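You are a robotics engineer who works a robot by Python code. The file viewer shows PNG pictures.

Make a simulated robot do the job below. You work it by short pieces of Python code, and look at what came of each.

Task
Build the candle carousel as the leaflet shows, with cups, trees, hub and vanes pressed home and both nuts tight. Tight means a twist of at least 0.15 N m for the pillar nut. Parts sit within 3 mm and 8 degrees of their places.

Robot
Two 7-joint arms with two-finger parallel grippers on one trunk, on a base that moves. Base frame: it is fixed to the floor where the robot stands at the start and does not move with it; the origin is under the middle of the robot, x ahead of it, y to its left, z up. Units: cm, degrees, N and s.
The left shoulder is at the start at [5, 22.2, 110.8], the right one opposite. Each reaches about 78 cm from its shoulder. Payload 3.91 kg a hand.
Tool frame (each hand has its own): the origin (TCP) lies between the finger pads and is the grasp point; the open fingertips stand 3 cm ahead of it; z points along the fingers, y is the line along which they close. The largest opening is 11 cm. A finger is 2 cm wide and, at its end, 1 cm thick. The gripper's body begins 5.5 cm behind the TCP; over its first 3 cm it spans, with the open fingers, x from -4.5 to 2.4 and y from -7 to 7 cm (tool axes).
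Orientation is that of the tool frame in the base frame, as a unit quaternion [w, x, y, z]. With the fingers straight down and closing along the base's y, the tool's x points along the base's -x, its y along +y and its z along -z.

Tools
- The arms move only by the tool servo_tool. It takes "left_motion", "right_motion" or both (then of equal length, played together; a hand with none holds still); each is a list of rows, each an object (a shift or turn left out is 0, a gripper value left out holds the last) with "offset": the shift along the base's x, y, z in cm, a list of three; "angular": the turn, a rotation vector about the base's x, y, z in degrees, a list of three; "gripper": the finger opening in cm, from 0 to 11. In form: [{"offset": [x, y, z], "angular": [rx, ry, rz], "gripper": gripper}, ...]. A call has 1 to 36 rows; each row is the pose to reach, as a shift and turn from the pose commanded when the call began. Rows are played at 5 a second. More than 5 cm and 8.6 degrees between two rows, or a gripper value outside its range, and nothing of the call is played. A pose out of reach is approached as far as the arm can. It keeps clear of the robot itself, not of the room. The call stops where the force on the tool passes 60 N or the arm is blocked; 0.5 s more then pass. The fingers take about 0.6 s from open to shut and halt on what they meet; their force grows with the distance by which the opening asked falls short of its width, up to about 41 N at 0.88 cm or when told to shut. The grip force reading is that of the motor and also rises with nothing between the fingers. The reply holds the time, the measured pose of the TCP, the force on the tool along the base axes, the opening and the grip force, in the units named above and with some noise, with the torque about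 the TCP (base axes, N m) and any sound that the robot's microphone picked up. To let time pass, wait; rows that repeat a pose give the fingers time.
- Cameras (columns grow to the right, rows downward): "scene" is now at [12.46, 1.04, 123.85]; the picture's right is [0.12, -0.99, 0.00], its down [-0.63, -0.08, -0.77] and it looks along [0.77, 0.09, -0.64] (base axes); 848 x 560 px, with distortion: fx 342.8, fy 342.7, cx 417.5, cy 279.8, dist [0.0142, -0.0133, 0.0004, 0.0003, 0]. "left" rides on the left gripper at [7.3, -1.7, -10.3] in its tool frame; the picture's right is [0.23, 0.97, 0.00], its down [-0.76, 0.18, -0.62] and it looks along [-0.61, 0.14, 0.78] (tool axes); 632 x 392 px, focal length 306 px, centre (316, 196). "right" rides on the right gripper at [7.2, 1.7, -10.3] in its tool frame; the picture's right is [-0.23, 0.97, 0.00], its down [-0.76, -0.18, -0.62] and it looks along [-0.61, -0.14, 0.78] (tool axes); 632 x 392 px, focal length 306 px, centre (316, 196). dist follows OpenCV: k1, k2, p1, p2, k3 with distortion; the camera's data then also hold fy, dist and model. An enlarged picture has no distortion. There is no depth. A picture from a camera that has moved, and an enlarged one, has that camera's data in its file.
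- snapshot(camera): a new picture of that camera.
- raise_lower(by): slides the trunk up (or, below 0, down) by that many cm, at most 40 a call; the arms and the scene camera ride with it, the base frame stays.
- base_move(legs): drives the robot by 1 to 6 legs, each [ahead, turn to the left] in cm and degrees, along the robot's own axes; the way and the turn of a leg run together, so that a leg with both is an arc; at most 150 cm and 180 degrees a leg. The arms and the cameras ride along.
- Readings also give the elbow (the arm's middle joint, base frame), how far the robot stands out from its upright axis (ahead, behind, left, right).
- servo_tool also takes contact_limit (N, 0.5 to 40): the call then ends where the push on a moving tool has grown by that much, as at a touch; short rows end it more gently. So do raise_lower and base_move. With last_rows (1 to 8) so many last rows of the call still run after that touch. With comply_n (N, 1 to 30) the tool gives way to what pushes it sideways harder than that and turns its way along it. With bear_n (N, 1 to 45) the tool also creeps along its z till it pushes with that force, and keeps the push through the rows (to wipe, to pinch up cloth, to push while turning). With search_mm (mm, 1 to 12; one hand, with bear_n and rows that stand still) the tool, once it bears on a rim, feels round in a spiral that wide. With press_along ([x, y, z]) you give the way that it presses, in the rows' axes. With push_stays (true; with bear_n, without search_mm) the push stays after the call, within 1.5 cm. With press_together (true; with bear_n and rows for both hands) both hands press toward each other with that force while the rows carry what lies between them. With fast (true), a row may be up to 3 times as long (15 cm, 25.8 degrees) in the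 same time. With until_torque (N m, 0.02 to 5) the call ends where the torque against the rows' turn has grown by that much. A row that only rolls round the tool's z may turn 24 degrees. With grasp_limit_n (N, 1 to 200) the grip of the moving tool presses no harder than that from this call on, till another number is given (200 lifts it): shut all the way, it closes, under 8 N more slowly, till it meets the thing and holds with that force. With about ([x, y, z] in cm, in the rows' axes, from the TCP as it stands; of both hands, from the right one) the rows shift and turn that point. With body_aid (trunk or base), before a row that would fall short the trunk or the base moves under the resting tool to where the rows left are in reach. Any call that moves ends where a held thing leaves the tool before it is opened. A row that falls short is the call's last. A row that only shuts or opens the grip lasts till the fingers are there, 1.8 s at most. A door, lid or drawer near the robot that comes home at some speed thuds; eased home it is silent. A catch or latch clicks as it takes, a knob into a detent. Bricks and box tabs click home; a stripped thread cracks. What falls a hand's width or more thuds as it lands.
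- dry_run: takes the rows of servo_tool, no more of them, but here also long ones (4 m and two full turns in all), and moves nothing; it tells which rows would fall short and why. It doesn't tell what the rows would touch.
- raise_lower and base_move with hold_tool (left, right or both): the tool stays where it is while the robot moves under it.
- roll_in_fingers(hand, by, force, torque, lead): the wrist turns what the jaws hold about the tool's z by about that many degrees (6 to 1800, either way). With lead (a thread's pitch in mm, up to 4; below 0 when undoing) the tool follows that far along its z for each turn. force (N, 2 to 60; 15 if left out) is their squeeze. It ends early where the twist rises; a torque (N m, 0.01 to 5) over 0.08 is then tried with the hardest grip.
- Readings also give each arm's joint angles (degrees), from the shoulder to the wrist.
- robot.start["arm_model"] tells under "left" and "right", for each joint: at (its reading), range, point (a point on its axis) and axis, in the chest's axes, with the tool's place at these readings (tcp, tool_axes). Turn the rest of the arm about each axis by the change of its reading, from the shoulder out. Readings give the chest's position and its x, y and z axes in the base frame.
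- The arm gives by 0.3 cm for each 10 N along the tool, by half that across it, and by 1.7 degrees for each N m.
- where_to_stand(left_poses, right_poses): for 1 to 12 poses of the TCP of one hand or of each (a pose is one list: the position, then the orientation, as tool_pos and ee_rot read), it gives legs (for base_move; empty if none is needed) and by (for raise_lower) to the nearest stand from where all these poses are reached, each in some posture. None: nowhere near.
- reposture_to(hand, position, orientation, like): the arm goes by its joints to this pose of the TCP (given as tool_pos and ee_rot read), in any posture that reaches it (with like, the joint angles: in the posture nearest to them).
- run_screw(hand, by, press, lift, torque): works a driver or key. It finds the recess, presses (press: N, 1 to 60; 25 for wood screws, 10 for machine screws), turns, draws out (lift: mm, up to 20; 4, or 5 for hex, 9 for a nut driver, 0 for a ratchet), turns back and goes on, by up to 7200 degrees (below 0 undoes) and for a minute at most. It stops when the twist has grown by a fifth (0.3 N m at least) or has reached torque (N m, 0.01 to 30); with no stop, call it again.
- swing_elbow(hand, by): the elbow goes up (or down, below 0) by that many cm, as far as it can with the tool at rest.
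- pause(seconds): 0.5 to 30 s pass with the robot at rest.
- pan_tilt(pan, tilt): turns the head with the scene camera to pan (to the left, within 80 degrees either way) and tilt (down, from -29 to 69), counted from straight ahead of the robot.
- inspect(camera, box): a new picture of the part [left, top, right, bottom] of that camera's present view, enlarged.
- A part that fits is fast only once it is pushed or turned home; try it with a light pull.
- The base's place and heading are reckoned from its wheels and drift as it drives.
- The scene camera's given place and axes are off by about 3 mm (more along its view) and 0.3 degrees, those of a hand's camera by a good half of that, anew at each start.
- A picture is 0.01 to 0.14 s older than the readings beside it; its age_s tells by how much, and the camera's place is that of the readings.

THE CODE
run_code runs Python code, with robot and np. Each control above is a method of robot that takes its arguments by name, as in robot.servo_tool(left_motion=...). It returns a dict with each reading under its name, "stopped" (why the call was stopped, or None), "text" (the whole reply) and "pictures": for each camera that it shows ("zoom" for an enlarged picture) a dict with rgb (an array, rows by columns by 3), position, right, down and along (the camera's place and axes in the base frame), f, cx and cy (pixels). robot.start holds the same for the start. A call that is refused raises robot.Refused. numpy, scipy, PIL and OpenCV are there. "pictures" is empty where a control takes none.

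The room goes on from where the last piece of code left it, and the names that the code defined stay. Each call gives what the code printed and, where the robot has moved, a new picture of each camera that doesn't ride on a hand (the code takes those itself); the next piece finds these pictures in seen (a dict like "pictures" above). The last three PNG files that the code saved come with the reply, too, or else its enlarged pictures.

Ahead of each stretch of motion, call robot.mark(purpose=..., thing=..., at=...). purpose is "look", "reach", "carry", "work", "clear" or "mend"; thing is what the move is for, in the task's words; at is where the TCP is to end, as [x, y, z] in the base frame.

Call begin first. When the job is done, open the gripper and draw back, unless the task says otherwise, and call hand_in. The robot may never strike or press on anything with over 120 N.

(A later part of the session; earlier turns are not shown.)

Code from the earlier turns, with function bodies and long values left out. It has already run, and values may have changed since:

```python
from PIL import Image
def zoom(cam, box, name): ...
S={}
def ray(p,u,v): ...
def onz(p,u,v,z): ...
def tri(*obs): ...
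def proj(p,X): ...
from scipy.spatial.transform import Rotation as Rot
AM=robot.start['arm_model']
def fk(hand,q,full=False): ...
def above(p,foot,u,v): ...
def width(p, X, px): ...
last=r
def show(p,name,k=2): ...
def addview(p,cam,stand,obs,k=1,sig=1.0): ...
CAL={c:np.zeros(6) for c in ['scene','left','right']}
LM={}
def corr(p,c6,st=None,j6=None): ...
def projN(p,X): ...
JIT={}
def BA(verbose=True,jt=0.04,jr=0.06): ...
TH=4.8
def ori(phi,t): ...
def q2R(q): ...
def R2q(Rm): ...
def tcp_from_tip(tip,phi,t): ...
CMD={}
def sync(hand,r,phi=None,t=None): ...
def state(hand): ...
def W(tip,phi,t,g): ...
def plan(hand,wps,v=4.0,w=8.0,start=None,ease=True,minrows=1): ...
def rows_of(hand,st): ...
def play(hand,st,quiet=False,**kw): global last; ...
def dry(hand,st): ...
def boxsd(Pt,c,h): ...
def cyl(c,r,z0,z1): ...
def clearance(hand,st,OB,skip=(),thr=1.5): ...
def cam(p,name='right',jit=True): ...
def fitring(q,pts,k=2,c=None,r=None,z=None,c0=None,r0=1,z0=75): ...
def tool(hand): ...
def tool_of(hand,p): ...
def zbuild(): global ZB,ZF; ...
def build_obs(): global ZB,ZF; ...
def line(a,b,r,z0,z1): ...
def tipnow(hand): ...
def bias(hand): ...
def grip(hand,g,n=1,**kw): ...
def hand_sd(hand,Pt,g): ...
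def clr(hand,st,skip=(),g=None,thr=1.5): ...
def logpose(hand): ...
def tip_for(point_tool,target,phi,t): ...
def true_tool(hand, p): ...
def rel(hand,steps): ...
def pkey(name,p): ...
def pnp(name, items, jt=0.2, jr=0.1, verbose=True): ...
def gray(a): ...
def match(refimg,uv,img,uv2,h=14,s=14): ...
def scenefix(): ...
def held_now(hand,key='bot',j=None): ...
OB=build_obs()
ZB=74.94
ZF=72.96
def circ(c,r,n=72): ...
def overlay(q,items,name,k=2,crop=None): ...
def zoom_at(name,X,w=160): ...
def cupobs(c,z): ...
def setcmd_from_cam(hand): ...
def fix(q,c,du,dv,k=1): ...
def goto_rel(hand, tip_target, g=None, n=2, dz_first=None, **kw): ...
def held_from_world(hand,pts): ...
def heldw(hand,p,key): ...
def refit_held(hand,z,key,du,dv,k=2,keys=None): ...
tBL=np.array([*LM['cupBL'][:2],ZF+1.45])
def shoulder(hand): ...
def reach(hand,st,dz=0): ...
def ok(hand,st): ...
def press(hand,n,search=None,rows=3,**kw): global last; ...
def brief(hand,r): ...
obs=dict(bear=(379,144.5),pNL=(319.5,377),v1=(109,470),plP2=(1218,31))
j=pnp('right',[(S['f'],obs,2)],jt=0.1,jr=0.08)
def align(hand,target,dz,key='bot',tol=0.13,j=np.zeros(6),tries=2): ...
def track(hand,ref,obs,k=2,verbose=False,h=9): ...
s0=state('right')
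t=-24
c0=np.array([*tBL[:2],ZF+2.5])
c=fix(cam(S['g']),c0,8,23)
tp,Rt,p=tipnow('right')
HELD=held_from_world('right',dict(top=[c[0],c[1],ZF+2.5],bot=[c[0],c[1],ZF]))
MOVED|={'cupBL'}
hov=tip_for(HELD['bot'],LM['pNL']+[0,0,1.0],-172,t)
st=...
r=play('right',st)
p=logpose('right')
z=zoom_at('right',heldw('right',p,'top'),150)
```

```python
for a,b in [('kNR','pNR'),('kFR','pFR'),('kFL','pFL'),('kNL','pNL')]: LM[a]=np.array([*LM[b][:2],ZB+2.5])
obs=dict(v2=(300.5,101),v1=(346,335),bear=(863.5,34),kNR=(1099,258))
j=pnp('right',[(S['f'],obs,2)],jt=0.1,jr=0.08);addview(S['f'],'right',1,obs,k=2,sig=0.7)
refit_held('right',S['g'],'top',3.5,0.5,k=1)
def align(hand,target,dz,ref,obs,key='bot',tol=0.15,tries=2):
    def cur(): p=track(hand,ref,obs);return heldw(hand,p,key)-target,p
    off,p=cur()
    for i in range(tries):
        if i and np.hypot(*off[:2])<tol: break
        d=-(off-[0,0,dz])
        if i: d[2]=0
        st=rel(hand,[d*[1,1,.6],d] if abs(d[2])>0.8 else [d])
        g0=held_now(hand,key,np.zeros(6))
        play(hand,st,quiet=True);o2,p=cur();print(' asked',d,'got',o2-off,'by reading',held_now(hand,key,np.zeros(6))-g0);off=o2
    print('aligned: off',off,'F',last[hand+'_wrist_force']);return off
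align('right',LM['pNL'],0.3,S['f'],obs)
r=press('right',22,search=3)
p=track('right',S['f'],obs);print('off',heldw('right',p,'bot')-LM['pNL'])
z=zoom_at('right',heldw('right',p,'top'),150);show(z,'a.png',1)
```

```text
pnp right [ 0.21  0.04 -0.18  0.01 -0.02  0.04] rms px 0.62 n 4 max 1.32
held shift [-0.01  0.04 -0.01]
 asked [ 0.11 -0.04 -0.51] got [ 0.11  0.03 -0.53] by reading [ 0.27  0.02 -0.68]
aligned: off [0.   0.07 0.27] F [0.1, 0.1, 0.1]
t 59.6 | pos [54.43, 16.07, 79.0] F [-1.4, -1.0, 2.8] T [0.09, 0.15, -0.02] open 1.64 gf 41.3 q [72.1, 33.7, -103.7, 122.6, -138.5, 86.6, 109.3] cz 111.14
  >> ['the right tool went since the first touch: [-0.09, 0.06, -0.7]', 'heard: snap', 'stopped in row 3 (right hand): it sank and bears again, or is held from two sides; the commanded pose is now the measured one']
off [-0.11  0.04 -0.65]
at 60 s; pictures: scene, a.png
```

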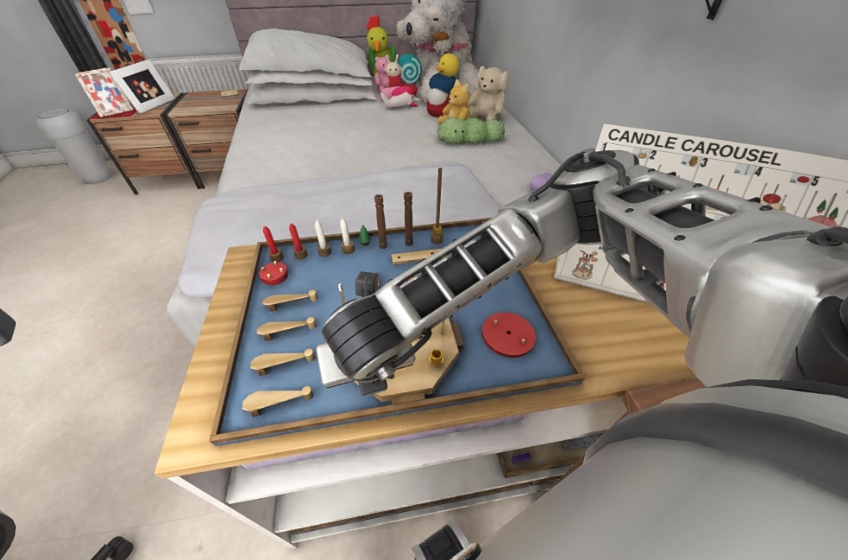

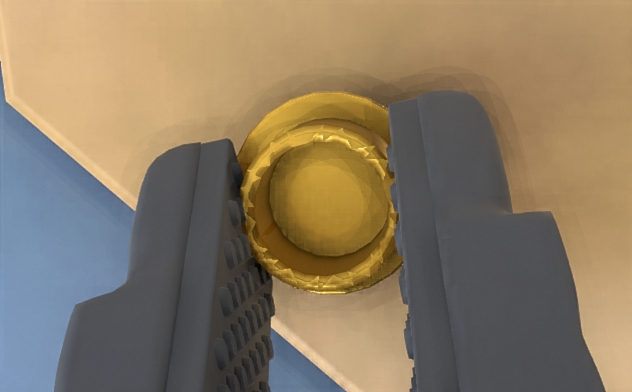

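```python
OB['cupBL']=cupobs(LM['pNL'],ZB);MOVED|={'pNL'}
SD=BA(False,jt=0.12,jr=0.08);print(CAL)
for n in ['pFR','pFL','pNL','pNR','bear','rodR','rodL','plH','sp','pilL','pilR','tree1','tree2','nut1','nut2','bC','cupB']: print(n,LM[n],SD[n])
ZB=np.mean([LM[k][2] for k in ['pFL','pFR','pNL','pNR']])-0.66;ZF=np.mean([LM[k][2] for k in ['cupB','cupBR','cupBL']])-2.5;print(ZB,ZF)
for a,b in [('kNR','pNR'),('kFR','pFR'),('kFL','pFL'),('kNL','pNL')]: LM[a]=np.array([*LM[b][:2],ZB+2.5])
robot.mark(purpose="clear",thing="fourth candle cup",at=(CMD['right']['P']+[0,0,3]).tolist())
r=grip('right',2.9,quiet=True)
s0=state('right');t=-22;ph=-168
tS=np.array([*LM['sp'][:2],ZF+10.5])
robot.mark(purpose="reach",thing="spindle",at=tcp_from_tip(tS,ph,t).tolist())
pre=tS+[-2.2,-0.65,1.2]
st=plan('right',[W(s0[:3]+[-0.3,-0.2,3],-172,-24,2.9),W([56,13.2,84.8],-172,-24,3),W([63,11,86.3],-172,-23,3),W([76,3.5,86],-170,-22,3),W(pre,ph,t,3)])
print(len(st),clr('right',np.vstack([st,[W(tS,ph,t,3)]]),thr=2),reach('right',st));ok('right',st)
r=play('right',st);p=logpose('right');S['f']=p
overlay(cam(p),[(LM['sp'],.4,'cyan'),(tS,.4,'cyan'),(LM['sp']*[1,1,0]+[0,0,ZF+3.65],.9,'cyan')],'right.png')
```

```text
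{'scene': array([ 0.06,  0.38, -0.19, -0.25, -0.07, -0.  ]), 'left': array([-0.1 ,  0.01,  0.01, -0.06,  0.02,  0.15]), 'right': array([-0.17, -0.05,  0.12, -0.11,  0.11, -0.15])}
pFR [67.09  6.56 75.48] [0.06 0.06 0.15]
pFL [66.2  17.13 75.45] [0.07 0.06 0.15]
pNL [55.62 16.21 75.48] [0.06 0.06 0.15]
pNR [56.53  5.64 75.47] [0.06 0.06 0.15]
bear [61.37 11.39 77.02] [0.06 0.06 0.14]
rodR [62.    3.9  89.58] [0.06 0.06 0.14]
rodL [60.71 18.86 89.58] [0.07 0.06 0.14]
plH [62.07 -7.97 73.64] [0.07 0.07 0.15]
sp [89.8   1.32 90.81] [0.14 0.08 0.15]
pilL [88.66 13.77 85.91] [0.32 0.08 0.23]
pilR [89.31  7.79 85.83] [0.3  0.08 0.22]
tree1 [90.38 17.88 77.96] [0.2  0.08 0.21]
tree2 [ 83.27 -12.49  78.17] [0.11 0.09 0.16]
nut1 [75.72  8.14 73.96] [0.08 0.06 0.16]
nut2 [84.47 -8.38 73.98] [0.09 0.08 0.16]
bC [84.36  2.9  73.65] [0.08 0.07 0.16]
cupB [ 72.84 -12.72  75.28] [0.07 0.08 0.15]
74.80905284507821 72.8186807485685
13 {('cupBL', 'finger'): (1.1, 0.0), ('sp', 'finger'): (1.11, 13.0), ('sp', 'body'): (1.28, 13.0)} [30.3 28.3 26.4 27.8 30.1 32.  33.9 36.2 38.9 42.  45.4 48.9 50.3]
t 63.7 | pos [86.51, 0.44, 87.43] F [-0.6, -0.2, 0.4] T [-0.02, -0.03, 0.0] open 2.94 gf 0.0 q [83.4, 52.0, -91.2, 69.7, -102.3, 63.2, 29.3] cz 111.22
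  cmd-meas [ 0.01 -0.1  -0.13] [ 0.11  0.04 -0.05]
vs cmd: read [-0.01  0.1   0.13] cam [-0.09 -0.11  0.27] fk [ 0.06 -0.07  0.19] rot cam [-0.21 -0.08 -0.01]
at 64 s; pictures: scene, right.png
```

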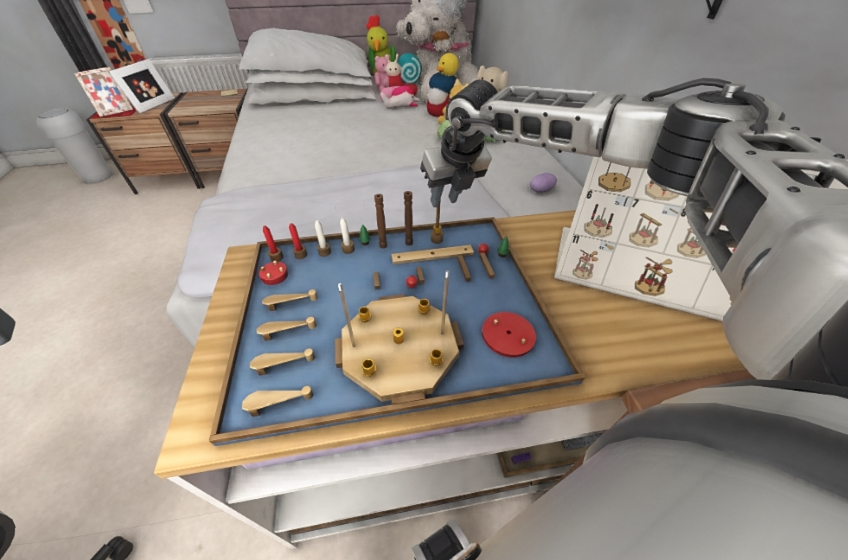

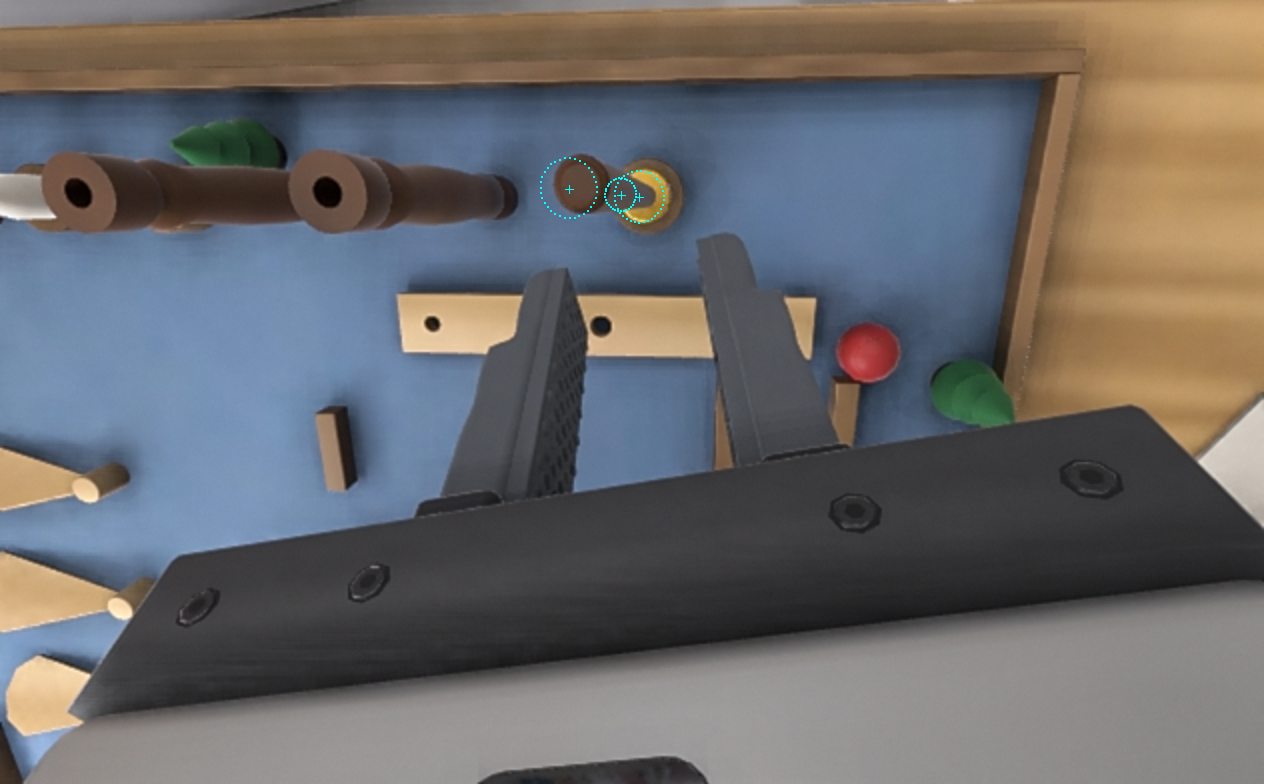

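```python
addview(S['f'],'right',1,dict(pilL=(77,192),pilR=(326,191.5),sp=(580,184),bL=(432,324),bC=(601,326),nut2=(868.5,352),v4=(85,488),v3=(120,605),tree1=(169,143)),k=2,sig=0.7)
def refit():
    global SD,ZB,ZF
    SD=BA(False,jt=0.12,jr=0.08)
    ZB=np.mean([LM[k][2] for k in ['pFL','pFR','pNL','pNR']])-0.66;ZF=np.mean([LM[k][2] for k in ['cupB','cupBR','cupBL']])-2.5
    for a,b in [('kNR','pNR'),('kFR','pFR'),('kFL','pFL'),('kNL','pNL')]: LM[a]=np.array([*LM[b][:2],ZB+2.5])
refit();print(ZB,ZF,LM['sp'],LM['pilL'],LM['pilR'],LM['bear'],JIT[pkey('right',S['f'])])
q=cam(S['f']);col=onz(q,644/2,197/2,ZF+3.65);print('collar',col)
def true_tip(hand,p): Pt,Rt=true_tool(hand,p);return Pt+3*Rt[:,2],Rt
def step_to(hand,p,target,n=3,g=None,lead=1.6,**kw):
    tp,Rt=true_tip(hand,p);d=np.array(target)-tp
    fr={1:[1],2:[.65,1],3:[.45,.85,1],4:[.3,.65,.9,1]}[n]
    st=rel(hand,[[d[0]*min(1,f*lead),d[1]*min(1,f*lead),d[2]*f] for f in fr])
    if g is not None: st[:,5]=g
    r=play(hand,st,**kw);return np.array(target)-3*Rt[:,2],Rt
tS=np.array([*(LM['sp'][:2]*.5+col[:2]*.5),ZF+10.5]);f=np.array([np.cos(np.radians(ph+TH+180)),np.sin(np.radians(ph+TH+180)),0])
Pt,Rt=step_to('right',S['f'],tS+0.35*f,n=3,lead=1,quiet=True)
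r=grip('right',0)
assert 0.5<r['right_opening']<0.9
HELD={k:(np.array(v)-Pt)@Rt for k,v in dict(top=[*tS[:2],LM['sp'][2]],col=[*tS[:2],ZF+3.65],bot=[*tS[:2],ZF+0.1]).items()};print(HELD)
MOVED|={'sp'};del OB['sp']
s0=state('right');ph2=-160
hov=tip_for(HELD['bot'],LM['bear']+[0,0,1.2],ph2,t)
robot.mark(purpose="carry",thing="spindle to the bearing",at=tcp_from_tip(hov-[0,0,3.2],ph2,t).tolist())
st1=rel('right',[[0,0,.8],[0,0,2.2],[0,0,3.8]])
st=np.vstack([st1,plan('right',[W(s0[:3]+[-2.5,1,6.5],ph,t,0),W([74,10,90.5],-163,t,0),W(hov,ph2,t,0)],start=st1[-1])])
print(len(st),clr('right',st,g=.8,thr=2),reach('right',st).min());ok('right',st)
r=play('right',st);p=logpose('right');S['f']=p
overlay(cam(p),[(heldw('right',p,'top'),.4,'cyan'),(heldw('right',p,'col'),.9,'cyan')],'right.png')
S['s']=zoom_at('scene',LM['bear']+[0,0,2],100);show(S['s'],'a.png',1)
```

```text
74.80672346516366 72.83309131229544 [89.82  1.27 90.82] [88.76 13.75 85.88] [89.27  7.76 85.89] [61.37 11.38 77.02] [-0.05  0.13 -0.16  0.03 -0.    0.06]
collar [89.77  1.29 76.48]
t 65.6 | pos [89.31, 1.06, 85.96] F [0.5, 0.7, 0.4] T [0.03, 0.03, -0.03] open 0.67 gf 40.5 q [81.8, 45.8, -90.3, 57.8, -100.2, 61.2, 23.3] cz 111.22
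  cmd-meas [-0.12 -0.02  0.04] [ 0.11  0.04 -0.05]
{'top': array([ 2.48,  0.03, -4.07]), 'col': array([-2.89, -0.02,  9.22]), 'bot': array([-4.22, -0.04, 12.51])}
13 {} 29.0
t 68.6 | pos [60.68, 11.14, 91.37] F [0.2, -0.3, -0.4] T [0.0, 0.03, -0.02] open 0.67 gf 41.4 q [86.6, 53.7, -92.5, 128.6, -116.6, 82.4, 77.4] cz 111.83
  cmd-meas [ 0.01 -0.11  0.03] [ 0.4   0.41 -0.05]
vs cmd: read [-0.01  0.11 -0.03] cam [-0.28  0.02 -0.03] fk [0.   0.06 0.01] rot cam [-0.33 -0.38 -0.14]
at 69 s; pictures: scene, right.png, a.png
```

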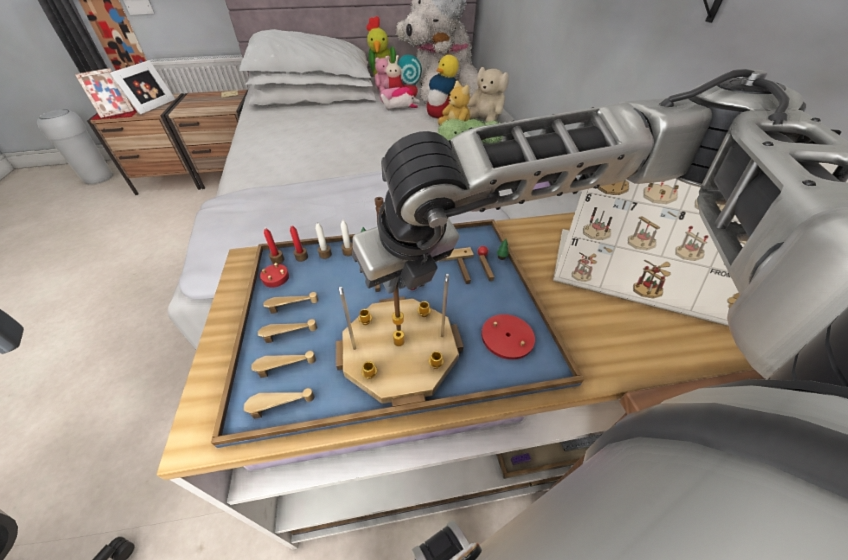

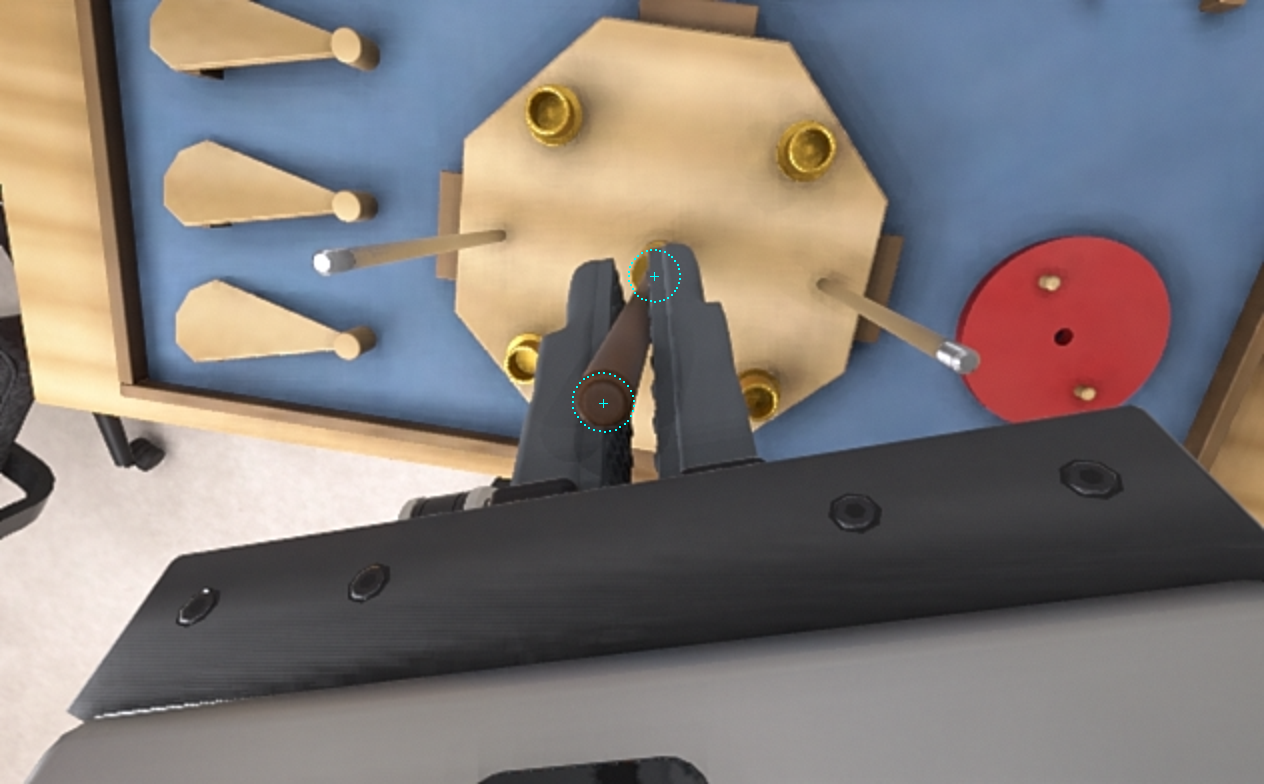

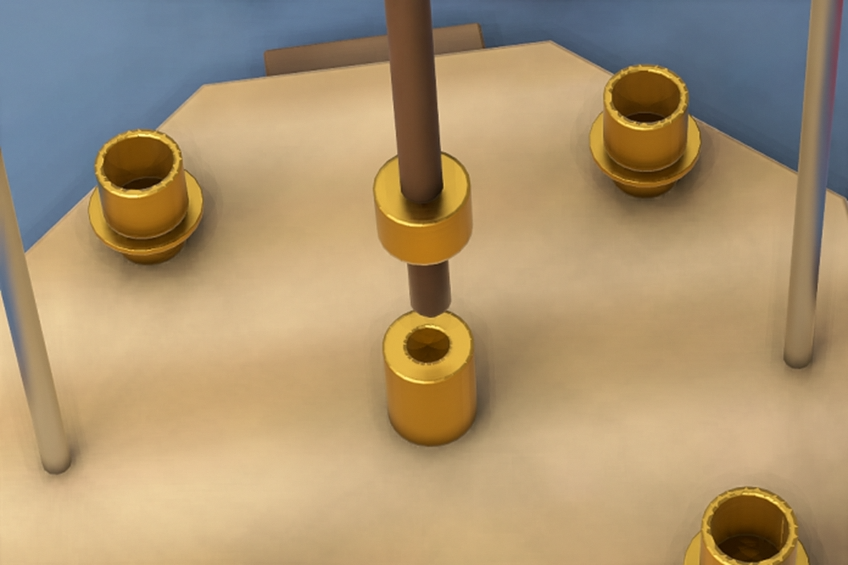

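```python
obs=dict(kFL=(548,111),kFR=(811,146),rodL=(323,263),rodR=(968,361),v3=(346,46),v2=(347,207),v1=(346,346),plH=(1063.5,336.5),plP1=(1053,283),plP2=(1089,394))
j=pnp('right',[(S['f'],obs,2)],jt=0.12,jr=0.08);addview(S['f'],'right',1,obs,k=2,sig=0.7)
scenefix();qs=cam(S['s'],'scene')
print('bear px',projN(qs,LM['bear']))
for k in HELD: print(k,heldw('right',S['f'],k)-LM['bear'],projN(qs,heldw('right',S['f'],k)))
z=zoom_at('right',heldw('right',p,'col'),100);S['g']=z
overlay(cam(z),[(heldw('right',z,'top'),.4,'cyan'),(heldw('right',z,'col'),.92,'cyan')],'a.png',k=1)
```

```text
pnp right [ 0.12 -0.    0.    0.03 -0.07 -0.  ] rms px 0.36 n 10 max 0.67
pnp scene [-0.05 -0.01 -0.02  0.07  0.03 -0.07] rms px 0.25 n 28 max 0.84
bear px [428.52 342.38]
top [-0.15 -0.01 19.06] [ 376.78 -404.62]
col [-0.06 -0.04  4.73] [420.38 193.42]
bot [-0.04 -0.05  1.18] [428.72 307.8 ]
at 69 s; pictures: a.png
```

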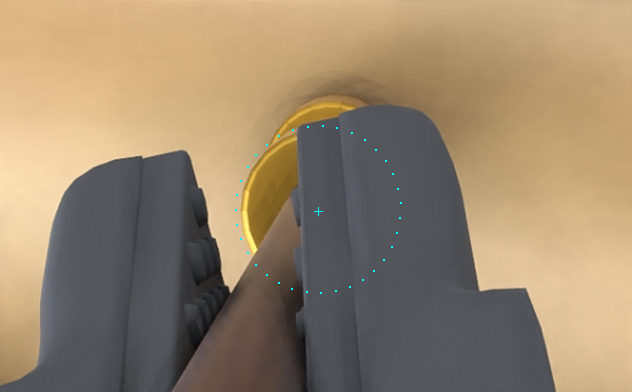

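```python
st=rel('right',[[0.03,0.1,-z] for z in (0.5,1.0,1.4,1.8,2.3,2.8,3.2,3.5,3.75)])
r=play('right',st,contact_limit=5)
p=track('right',S['f'],obs,verbose=True);print({k:heldw('right',p,k)-LM['bear'] for k in HELD})
S['s']=zoom_at('scene',LM['bear']+[0,0,2],100);show(S['s'],'a.png',1)
```

```text
t 71.1 | pos [60.75, 11.03, 88.04] F [-0.2, -1.5, -0.4] T [0.0, 0.08, 0.0] open 0.67 gf 41.1 q [82.1, 53.1, -94.7, 127.1, -122.1, 79.4, 78.1] cz 111.82
  >> ["stopped in row 9 (right hand): the force on the tool changed by as much as was asked; the commanded pose now lies on the row's line, as far along as the tool got"]
pnp right [ 0.    0.04 -0.01  0.    0.   -0.04] rms px 0.1 n 4 max 0.15
{'top': array([-0.04,  0.14, 15.75]), 'col': array([-0.02,  0.08,  1.41]), 'bot': array([-0.02,  0.06, -2.14])}
at 71 s; pictures: scene, a.png
```

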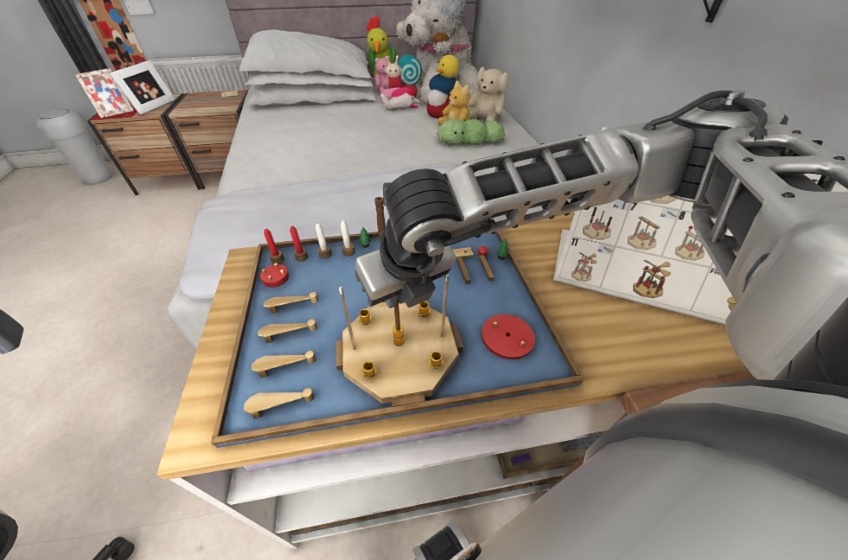

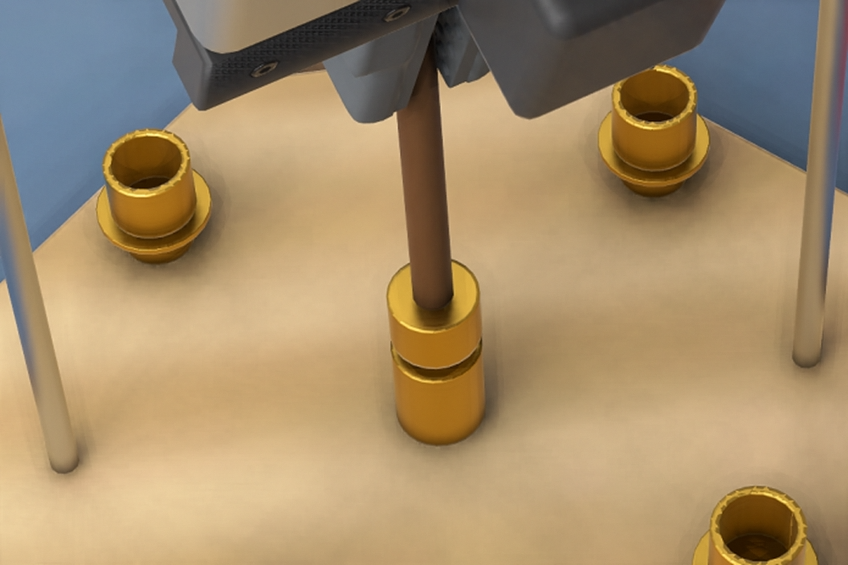

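```python
ZT=92.77;ZC=78.43
OB['spin']=np.vstack([cyl(LM['bear'],.4,ZB,ZT),cyl(LM['bear'],.92,ZB,ZC)])
OB['rimF']=np.array([[52.2-(y+16.7)*0.087-d,y,ZF+1.1] for y in np.arange(-17,39,.4) for d in (0,.4,.8)])
d=LM['plP1']-LM['plP2'];aP=np.degrees(np.arctan2(d[1],d[0]))-TH;print('peg line',aP,np.linalg.norm(d)/2,LM['plH'],LM['plP1'][2]-LM['plH'][2])
def fwd(phi): return np.array([np.cos(np.radians(phi+TH+180)),np.sin(np.radians(phi+TH+180)),0])
phP=-180+aP;t=-45
tP=np.array([*LM['plH'][:2],ZF+0.86])+0.71*fwd(phP)
s0=state('right');s1=s0.copy();s1[5]=3
go=plan('right',[W(s0[:3]-3.6*fwd(-160)+[0,0,0.2],-160,-18,3),W([57.3,3,84],-155,-12,4.5),W([59.5,-5,80.5],-150,-28,9.5),W(tP+[-0.4,-0.3,2.2],phP,t,11)],start=s1)
print(len(go),clr('right',go,thr=2),reach('right',go))
phQ=-172
tQ=np.array([*LM['bear'][:2],ZT+1.0+0.86])+0.71*fwd(phQ)
car=plan('right',[W(tP+[0.5,0.3,3],phP,t,9),W([68.5,-2,85],-155,t,9),W([68,7,94],-167,t,9),W(tQ,phQ,t,9)],start=W(tP,phP,t,9))
print(len(car),clr('right',car,thr=2,skip=['plate']),reach('right',car))
dn=np.array([W(tQ-[0,0,z],phQ,t,9) for z in (3,6,9,12,15.3)])
print(clr('right',dn,thr=2.5,skip=['plate']),reach('right',dn))
r=robot.dry_run(right_motion=rows_of('right',np.vstack([go,[W(tP,phP,t,11)],car,dn])));print(r['text'])
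```

```text
peg line 34.41722439309737 2.904792464951992 [62.06 -7.99 73.63] 0.6443053871816744
9 {('spin', 'finger'): (1.22, 0.0), ('plate', 'finger'): (1.57, 8.0)} [28.1 26.6 25.8 24.6 23.7 24.2 26.  28.9 30.2]
10 {('rodR', 'finger'): (0.21, 4.0)} [30.4 29.  28.4 27.5 25.8 24.9 24.9 25.  23.7 23.2]
{('rodR', 'finger'): (1.03, 1.0), ('rodL', 'finger'): (1.35, 4.0), ('spin', 'cam'): (1.68, 4.0), ('rodR', 'body'): (2.21, 4.0)} [23.6 24.4 25.5 26.9 28.7]
right hand would fall short: row 9, 10, 11 (row 9: joint 3, 5 at its end (1 is at the shoulder); short by 0.7 cm and 2.0 degrees; another posture of the arm reaches the last pose; with body_aid the robot looks for a place from which the rows are in reach)
at 71 s; pictures: scene
```

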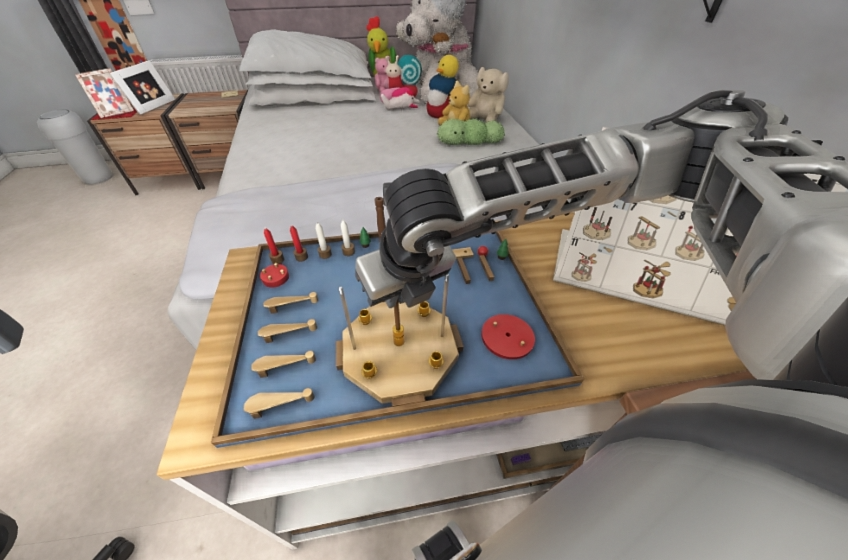

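```python
def platepaths(phP,phQ,t):
    c=abs(np.cos(np.radians(t)));s_=abs(np.sin(np.radians(t)))
    tP=np.array([*LM['plH'][:2],ZF+0.15+s_])+c*fwd(phP)
    go=plan('right',[W(s0[:3]-3.6*fwd(-160)+[0,0,0.2],-160,-18,3),W([57.3,3,84],-162,-12,4.5),W([59.5,-5,80.5],(phP-162)/2,-26,9.5),W(tP+[-0.4,-0.3,2.2],phP,t,11)],start=s1)
    tQ=np.array([*LM['bear'][:2],ZT+1.0+0.15+s_])+c*fwd(phQ)
    car=plan('right',[W(tP+[0.8,0,3],phP,t,9),W([69.5,-4.5,85],phP*.7+phQ*.3,t,9),W([68,4,94],phQ,t,9),W(tQ,phQ,t,9)],start=W(tP,phP,t,9))
    dn=np.array([W(tQ-[0,0,z],phQ,t,9) for z in (3,6,9,12,15.3)])
    return tP,tQ,go,car,dn
for phP_,phQ_,t_ in [(-160,-175,-45),(-170,-180,-45),(-180,-185,-45),(-160,-175,-40),(-170,-180,-40),(-180,-185,-40),(-146,-175,-38)]:
    tP,tQ,go,car,dn=platepaths(phP_,phQ_,t_)
    r=robot.dry_run(right_motion=rows_of('right',np.vstack([go,[W(tP,phP_,t_,11)],car,dn])))
    print(phP_,phQ_,t_,len(go),len(car),r['text'][:150]);print('   ',clr('right',np.vstack([car,dn]),thr=1.6,skip=['plate']))
Image.new('RGB',(8,8)).save('x.png')
```

```text
-160 -175 -45 9 11 right hand would fall short: row 8, 9, 10, 11, 12 (row 8: joint 5 at its end (1 is at the shoulder); short by 2.1 cm and 7.0 degrees; another posture 
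    {('rodR', 'finger'): (1.07, 15.0), ('rodL', 'finger'): (1.19, 14.7)}
-170 -180 -45 9 11 right hand would fall short: row 8, 9, 10, 11, 12, 13 (row 8: joint 3, 5 at its end (1 is at the shoulder); short by 2.4 cm and 8.0 degrees; another p
    {('rodR', 'finger'): (1.09, 12.3), ('rodL', 'finger'): (1.13, 15.0)}
-180 -185 -45 9 11 right hand would fall short: row 8, 9, 10, 11, 12, 13 (row 8: joint 5 at its end (1 is at the shoulder); short by 1.8 cm and 7.0 degrees; another post
    {('rodL', 'finger'): (1.1, 12.3), ('rodR', 'finger'): (1.18, 12.3), ('rodR', 'body'): (1.27, 3.7)}
-160 -175 -40 8 11 right hand would fall short: row 7, 8, 9, 10 (row 7: joint 5 at its end (1 is at the shoulder); short by 0.9 cm and 2.0 degrees; another posture of th
    {('rodR', 'finger'): (1.07, 15.0), ('rodL', 'finger'): (1.12, 14.7), ('spin', 'cam'): (1.31, 15.0)}
-170 -180 -40 8 11 every row is in reach
    {('rodR', 'finger'): (1.09, 12.3), ('rodL', 'finger'): (1.13, 15.0), ('spin', 'cam'): (1.32, 15.0)}
-180 -185 -40 9 11 right hand would fall short: row 8, 9, 10, 11, 12 (row 8: joint 5 at its end (1 is at the shoulder); short by 1.7 cm and 5.0 degrees; another posture 
    {('rodR', 'finger'): (1.09, 12.3), ('rodL', 'finger'): (1.1, 12.3), ('spin', 'cam'): (1.32, 15.0), ('rodR', 'body'): (1.53, 3.3)}
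-146 -175 -38 8 11 right hand would fall short: row 9 (row 9: joint 3, 5 at its end (1 is at the shoulder); short by 0.7 cm and 0.0 degrees; another posture of the arm r
    {('rodR', 'finger'): (1.07, 15.0), ('rodL', 'finger'): (1.1, 14.7), ('spin', 'cam'): (1.31, 15.0), ('rodR', 'body'): (1.56, 15.0)}
at 71 s; pictures: scene, x.png
```

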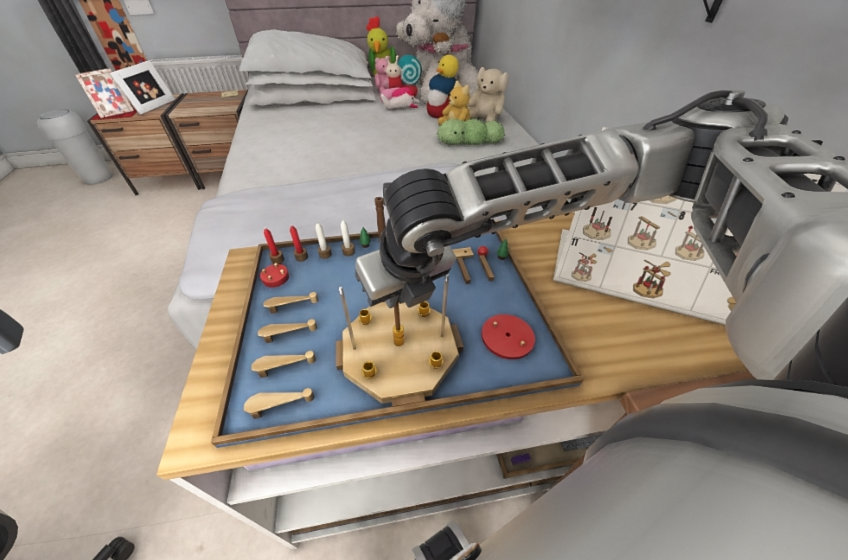

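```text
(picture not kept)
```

```python
def ik(hand,P,Rm,q0,fix3=None,dz=0,chest=None,iters=60):
    CA=np.array(last['chest axes']).T if chest is None else chest[1];C=(np.array(last['chest position']) if chest is None else chest[0])+[0,0,dz]
    Pl=CA.T@(P-C);Rl=CA.T@Rm;q=np.array(q0,float)
    if fix3 is not None: q[2]=fix3
    for it in range(iters):
        p,Rr_,pts,ax=fk(hand,q,True);e=np.concatenate([(Pl-p)/20,Rot.from_matrix(Rl@Rr_.T).as_rotvec()])
        if np.abs(e).max()<1e-4: break
        J=np.vstack([np.cross(ax,p-pts).T/20,ax.T])
        if fix3 is not None: J[:,2]=0
        dq=J.T@np.linalg.solve(J@J.T+1e-4*np.eye(6),e);q+=np.degrees(dq*min(1,0.3/np.abs(dq).max()))
    return q,np.abs(e).max(),CA@pts[3]+C,CA@pts[5]+C
def margin(hand,q): rg=np.array(AM[hand]['range']);return np.minimum(q-rg[:,0],rg[:,1]-q)
def sweep(hand,s,q0,dz=0,q3s=(-60,-75,-90,-105,-120,-135,-145),chest=None):
    P=tcp_from_tip(s[:3],s[3],s[4]);Rm=ori(s[3],s[4]);q,e,el,wr=ik(hand,P,Rm,q0,None,dz,chest)
    for q3 in q3s:
        qq,e,el,wr=ik(hand,P,Rm,q,q3,dz,chest)
        print('   q',np.round(qq),'err %.3f'%e,'margin %.0f'%margin(hand,qq).min(),'elbow',np.round(el))
q0=last['right_joint angles']
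for phP_,t_,dz in [(-160,-45,0),(-160,-45,-8),(-146,-42,-8),(-160,-38,0)]:
    tP=platepaths(phP_,-175,t_)[0];print(phP_,t_,dz);sweep('right',W(tP,phP_,t_,9),q0,dz)
```

```text
-160 -45 0
   q [   2.   88.  -60.  127. -200.   40.  105.] err 0.000 margin -36 elbow [ 44. -34. 109.]
   q [  17.   89.  -75.  127. -201.   40.  106.] err 0.000 margin -37 elbow [ 44. -34. 109.]
   q [  32.   89.  -90.  127. -201.   40.  106.] err 0.000 margin -37 elbow [ 44. -34. 110.]
   q [  47.   89. -105.  127. -201.   40.  107.] err 0.000 margin -37 elbow [ 44. -34. 110.]
   q [  61.   89. -120.  127. -201.   40.  108.] err 0.000 margin -37 elbow [ 44. -34. 110.]
   q [  76.   88. -135.  127. -202.   41.  108.] err 0.000 margin -38 elbow [ 45. -34. 110.]
   q [  86.   88. -145.  127. -202.   41.  109.] err 0.000 margin -38 elbow [ 45. -34. 110.]
-160 -45 -8
   q [  10.  103.  -60.  139. -189.   39.  104.] err 0.000 margin -25 elbow [ 43. -34. 109.]
   q [  27.  102.  -75.  139. -185.   38.   97.] err 0.000 margin -21 elbow [ 41. -35. 108.]
   q [  44.  101.  -90.  139. -182.   38.   92.] err 0.000 margin -18 elbow [ 40. -36. 107.]
   q [  60.  102. -105.  139. -179.   38.   86.] err 0.000 margin -15 elbow [ 39. -36. 105.]
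   q [  78.  103. -120.  139. -175.   38.   80.] err 0.000 margin -11 elbow [ 38. -37. 104.]
   q [  95.  107. -135.  139. -170.   39.   70.] err 0.000 margin -6 elbow [ 36. -37. 102.]
   q [ 109.  112. -145.  139. -164.   41.   59.] err 0.000 margin 0 elbow [ 34. -37.  99.]
-146 -42 -8
   q [  12.  107.  -60.  134. -185.   20.   93.] err 0.000 margin -21 elbow [ 42. -34. 111.]
   q [  30.  105.  -75.  134. -172.   20.   76.] err 0.000 margin -8 elbow [ 40. -35. 109.]
   q [  48.  104.  -90.  134. -162.   21.   64.] err 0.000 margin 2 elbow [ 39. -36. 107.]
   q [  65.  105. -105.  134. -153.   23.   52.] err 0.000 margin 10 elbow [ 38. -37. 106.]
   q [  84.  107. -120.  134. -145.   26.   41.] err 0.000 margin 10 elbow [ 36. -37. 104.]
   q [ 104.  112. -135.  134. -136.   32.   27.] err 0.000 margin 10 elbow [ 34. -37. 100.]
   q [ 122.  122. -145.  134. -129.   41.   12.] err 0.000 margin 2 elbow [ 30. -36.  95.]
-160 -38 0
   q [   8.   89.  -60.  127. -180.   38.   90.] err 0.000 margin -16 elbow [ 44. -34. 110.]
   q [  23.   89.  -75.  127. -180.   38.   90.] err 0.000 margin -16 elbow [ 44. -34. 110.]
   q [  38.   89.  -90.  127. -181.   38.   91.] err 0.000 margin -17 elbow [ 44. -34. 110.]
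   q [  52.   89. -105.  127. -181.   38.   91.] err 0.000 margin -17 elbow [ 44. -34. 110.]
   q [  67.   89. -120.  127. -181.   38.   92.] err 0.000 margin -17 elbow [ 44. -34. 110.]
   q [  82.   89. -135.  127. -181.   38.   92.] err 0.000 margin -17 elbow [ 44. -34. 110.]
   q [  92.   88. -145.  127. -182.   38.   93.] err 0.000 margin -18 elbow [ 45. -34. 110.]
at 71 s; pictures: none, as the robot has not moved
```

```python
def platepaths(phP,phQ,t):
    c=abs(np.cos(np.radians(t)));s_=abs(np.sin(np.radians(t)))
    tP=np.array([*LM['plH'][:2],ZF+0.15+s_])+c*fwd(phP)
    go=plan('right',[W(s0[:3]-3.6*fwd(-160)+[0,0,0.2],-160,-18,3),W([57.8,2,84],-150,-12,4.5),W([60.5,-6,80],(phP*2-150)/3,-24,9.5),W(tP+[-0.2,-0.3,2.2],phP,t,11)],start=s1)
    tQ=np.array([*LM['bear'][:2],ZT+1.0+0.15+s_])+c*fwd(phQ)
    car=plan('right',[W(tP+[0.8,0,3],phP,t,9),W([69.5,-4.5,86],phP*.7+phQ*.3,t,9),W([68,4,94.5],phP*.2+phQ*.8,t,9),W(tQ,phQ,t,9)],start=W(tP,phP,t,9))
    dn=np.array([W(tQ-[0,0,z],phQ,t,9) for z in (3,6,9,12,15.3)])
    return tP,tQ,go,car,dn
for phP_,phQ_,t_ in [(-140,-178,-38),(-130,-178,-38),(-122,-178,-38),(-130,-178,-41),(-140,-178,-36)]:
    tP,tQ,go,car,dn=platepaths(phP_,phQ_,t_)
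    r=robot.dry_run(right_motion=rows_of('right',np.vstack([go,[W(tP,phP_,t_,11)],car,dn])))
    print(phP_,phQ_,t_,len(go),len(car),r['text'][:150]);print('   ',clr('right',go,thr=1.2),clr('right',np.vstack([car,dn]),thr=1.8,skip=['plate']))
    q=np.array(q0)
    for s in np.vstack([go,[W(tP,phP_,t_,11)]]): q,e,el,wr=ik('right',tcp_from_tip(s[:3],s[3],s[4]),ori(s[3],s[4]),q)
    print('   ',np.round(q),np.round(el),np.round(wr))
qs=cam(seen['scene'],'scene',False)
print('leaflet corner',onz(qs,556,277,72.2),onz(qs,730,324,72.2))
```

```text
-140 -178 -38 9 11 every row is in reach
    {('spin', 'finger'): (1.16, 0.0)} {('rodR', 'finger'): (1.09, 15.0), ('rodL', 'finger'): (1.12, 12.3), ('spin', 'cam'): (1.31, 15.0)}
    [  75.   93. -125.  121. -166.   17.   59.] [ 42. -35. 111.] [ 53. -17.  91.]
-130 -178 -38 9 11 every row is in reach
    {} {('rodR', 'finger'): (1.09, 15.0), ('rodL', 'finger'): (1.12, 12.3), ('spin', 'cam'): (1.31, 15.0)}
    [  69.   94. -118.  117. -130.   10.   17.] [ 42. -35. 111.] [ 55. -18.  91.]
-122 -178 -38 9 11 every row is in reach
    {} {('rodR', 'finger'): (1.09, 15.0), ('rodL', 'finger'): (1.12, 12.3), ('spin', 'cam'): (1.31, 15.0)}
    [  67.   93. -114.  114.  -83.   11.  -35.] [ 43. -35. 111.] [ 56. -19.  91.]
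-130 -178 -41 9 11 every row is in reach
    {} {('rodR', 'finger'): (1.09, 15.0), ('rodL', 'finger'): (1.12, 12.3), ('spin', 'cam'): (1.33, 15.0)}
    [  77.   94. -127.  117. -138.    6.   24.] [ 42. -35. 111.] [ 54. -19.  90.]
-140 -178 -36 8 11 every row is in reach
    {} {('rodR', 'finger'): (1.09, 15.0), ('rodL', 'finger'): (1.12, 12.3), ('spin', 'cam'): (1.32, 15.0), ('rodR', 'body'): (1.64, 15.0), ('spin', 'body'): (1.69, 15.0)}
    [  72.   93. -121.  121. -157.   19.   52.] [ 43. -35. 111.] [ 53. -17.  91.]
leaflet corner [ 76.97 -22.81  72.2 ] [ 62.02 -50.7   72.2 ]
at 71 s; pictures: scene
```

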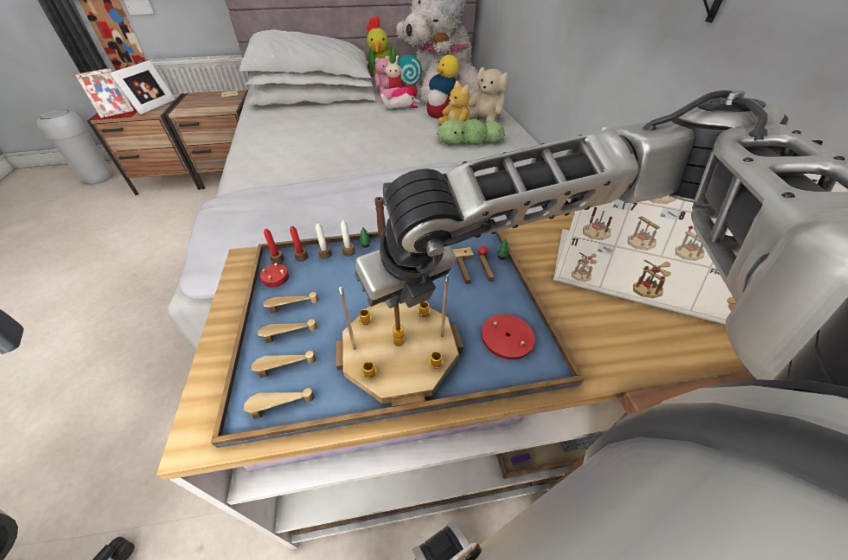

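```python
phP,phQ,t=-133,-177,-37
tP,tQ,go,car,dn=platepaths(phP,phQ,t)
print(clr('right',go,thr=1.5));ok('right',np.vstack([go,[W(tP,phP,t,11)],car,dn]))
robot.mark(purpose="clear",thing="spindle",at=tcp_from_tip(go[0][:3],-160,-20).tolist())
r=grip('right',3,quiet=True)
robot.mark(purpose="reach",thing="red plate",at=tcp_from_tip(tP,phP,t).tolist())
r=play('right',go);p=logpose('right');S['f']=p
overlay(cam(p),[(LM['plH'],4.5,'cyan'),(LM['plH'],.43,'cyan')],'right.png')
```

```text
{('spin', 'finger'): (1.17, 0.0)}
t 73.9 | pos [61.25, -9.24, 78.22] F [0.5, 0.6, 0.2] T [0.03, 0.0, -0.01] open 10.81 gf 0.1 q [64.4, 97.4, -109.1, 121.9, -127.1, 15.0, 16.9] cz 111.83
  cmd-meas [-0.02  0.16 -0.04] [ 0.02 -0.4  -0.41]
vs cmd: read [ 0.02 -0.16  0.04] cam [-0.16 -0.11 -0.07] fk [ 0.   -0.04  0.1 ] rot cam [0.01 0.32 0.31]
at 74 s; pictures: scene, right.png
```

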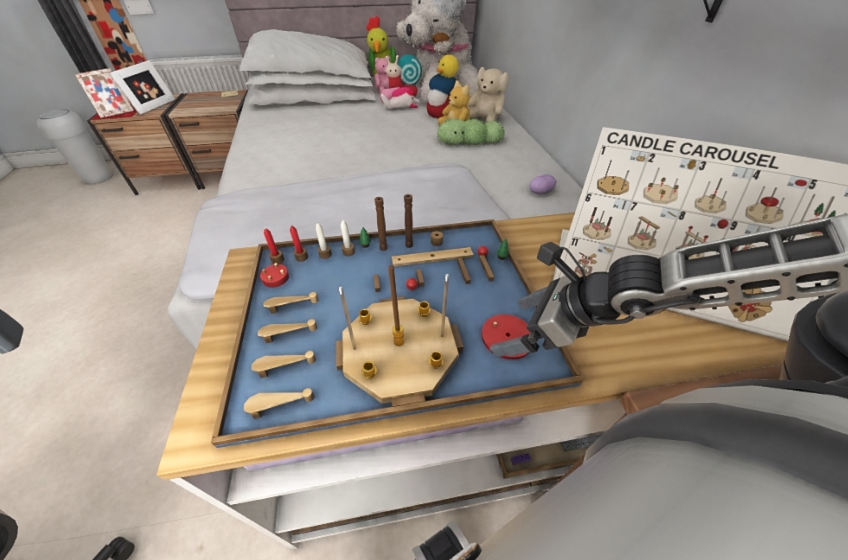

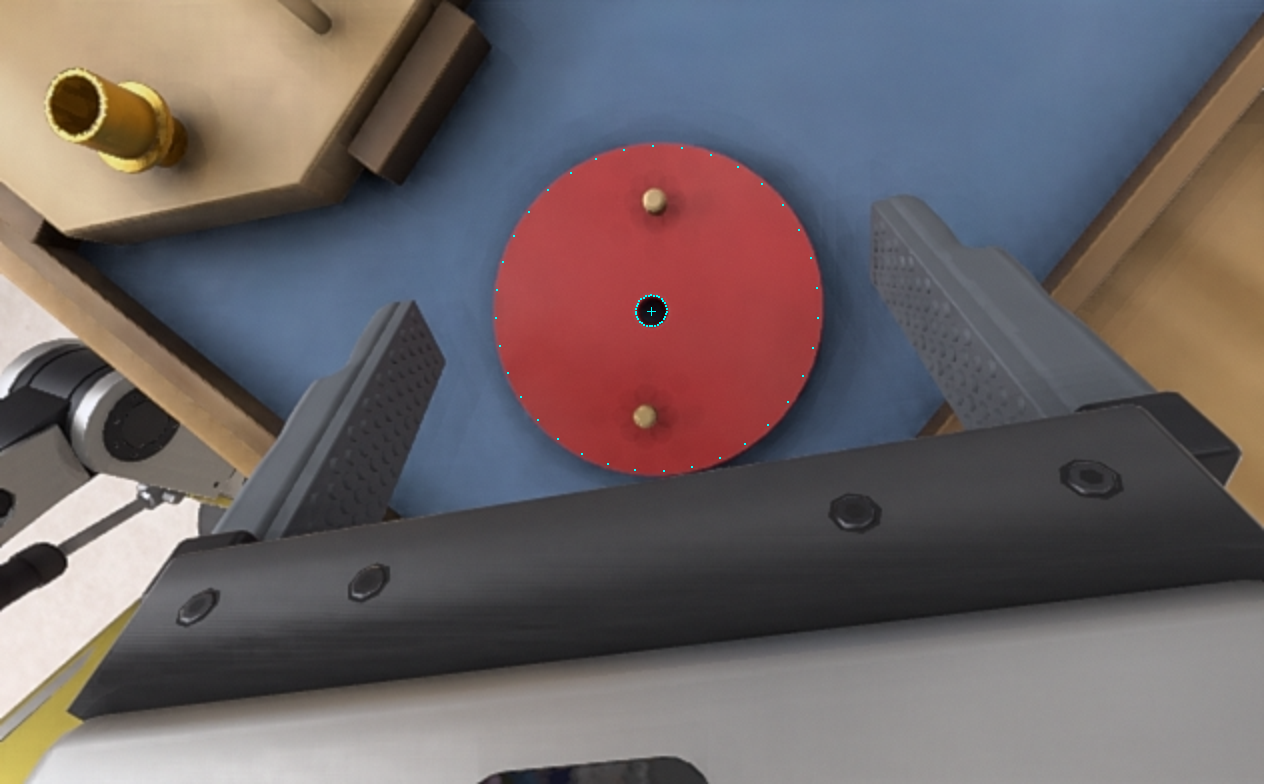

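```python
obs=dict(plH=(651,311),plP1=(654,200),plP2=(644,417),kNR=(75.5,104.5))
j=pnp('right',[(S['f'],obs,2)],jt=0.12,jr=0.08);addview(S['f'],'right',1,obs,k=2,sig=0.7)
print('tip',true_tip('right',S['f'])[0],'target',tP,fitring(cam(S['f']),[(494,310),(823,310),(655,142),(655,476),(540,194),(770,188)],c=LM['plH'],z=LM['plH'][2]))
Pt,Rt=step_to('right',S['f'],tP,n=3,quiet=True,contact_limit=4)
p=track('right',S['f'],obs,verbose=True);print(true_tip('right',p)[0]-tP,last['right_wrist_force'])
Pt,Rt=true_tool('right',p)
r=grip('right',0)
assert 8.6<r['right_opening']<9.3
HELD={k:(np.array(v)-Pt)@Rt for k,v in dict(top=LM['plH'],bot=LM['plH']-[0,0,.8],p1=LM['plP1'],p2=LM['plP2']).items()};print(HELD)
p=logpose('right');overlay(cam(p),[(heldw('right',p,'top'),4.53,'cyan'),(heldw('right',p,'top'),.43,'cyan')],'right.png',k=1)
scenefix()
S['s']=zoom_at('scene',LM['bear']+[0,0,8],130);overlay(cam(S['s'],'scene'),[(LM['bear']*[1,1,0]+[0,0,ZT],.4,'cyan')],'a.png',k=1)
```

```text
pnp right [-0.01  0.02 -0.05 -0.02 -0.   -0.03] rms px 0.4 n 4 max 0.61
tip [62.16 -7.75 75.65] target [62.55 -7.36 73.58] (array([62.06, -7.99]), 4.586, 73.634, array([-0.01, -0.  ,  0.03,  0.01,  0.03, -0.05]))
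pnp right [-0.05 -0.13 -0.13 -0.02  0.01  0.  ] rms px 0.13 n 3 max 0.22
[0.   0.02 0.15] [-0.3, 0.0, -0.1]
t 76.2 | pos [61.63, -8.73, 76.18] F [-0.1, -0.8, -0.7] T [0.0, 0.03, 0.02] open 8.73 gf 41.1 q [65.3, 93.5, -113.0, 118.7, -138.2, 12.9, 28.0] cz 111.83
  cmd-meas [-0.01  0.04 -0.07] [ 0.01 -0.05 -0.1 ]
{'top': array([-0.71,  0.01,  2.59]), 'bot': array([-1.19,  0.01,  3.23]), 'p1': array([1.95, 0.6 , 3.77]), 'p2': array([-2.59, -0.67,  0.38])}
vs cmd: read [ 0.01 -0.04  0.07] cam [-0.09  0.   -0.02] fk [ 0.01 -0.03  0.13] rot cam [0.15 0.01 0.18]
pnp scene [-0.07  0.01 -0.01  0.07  0.04 -0.09] rms px 0.51 n 33 max 2.84
at 76 s; pictures: scene, right.png, a.png
```

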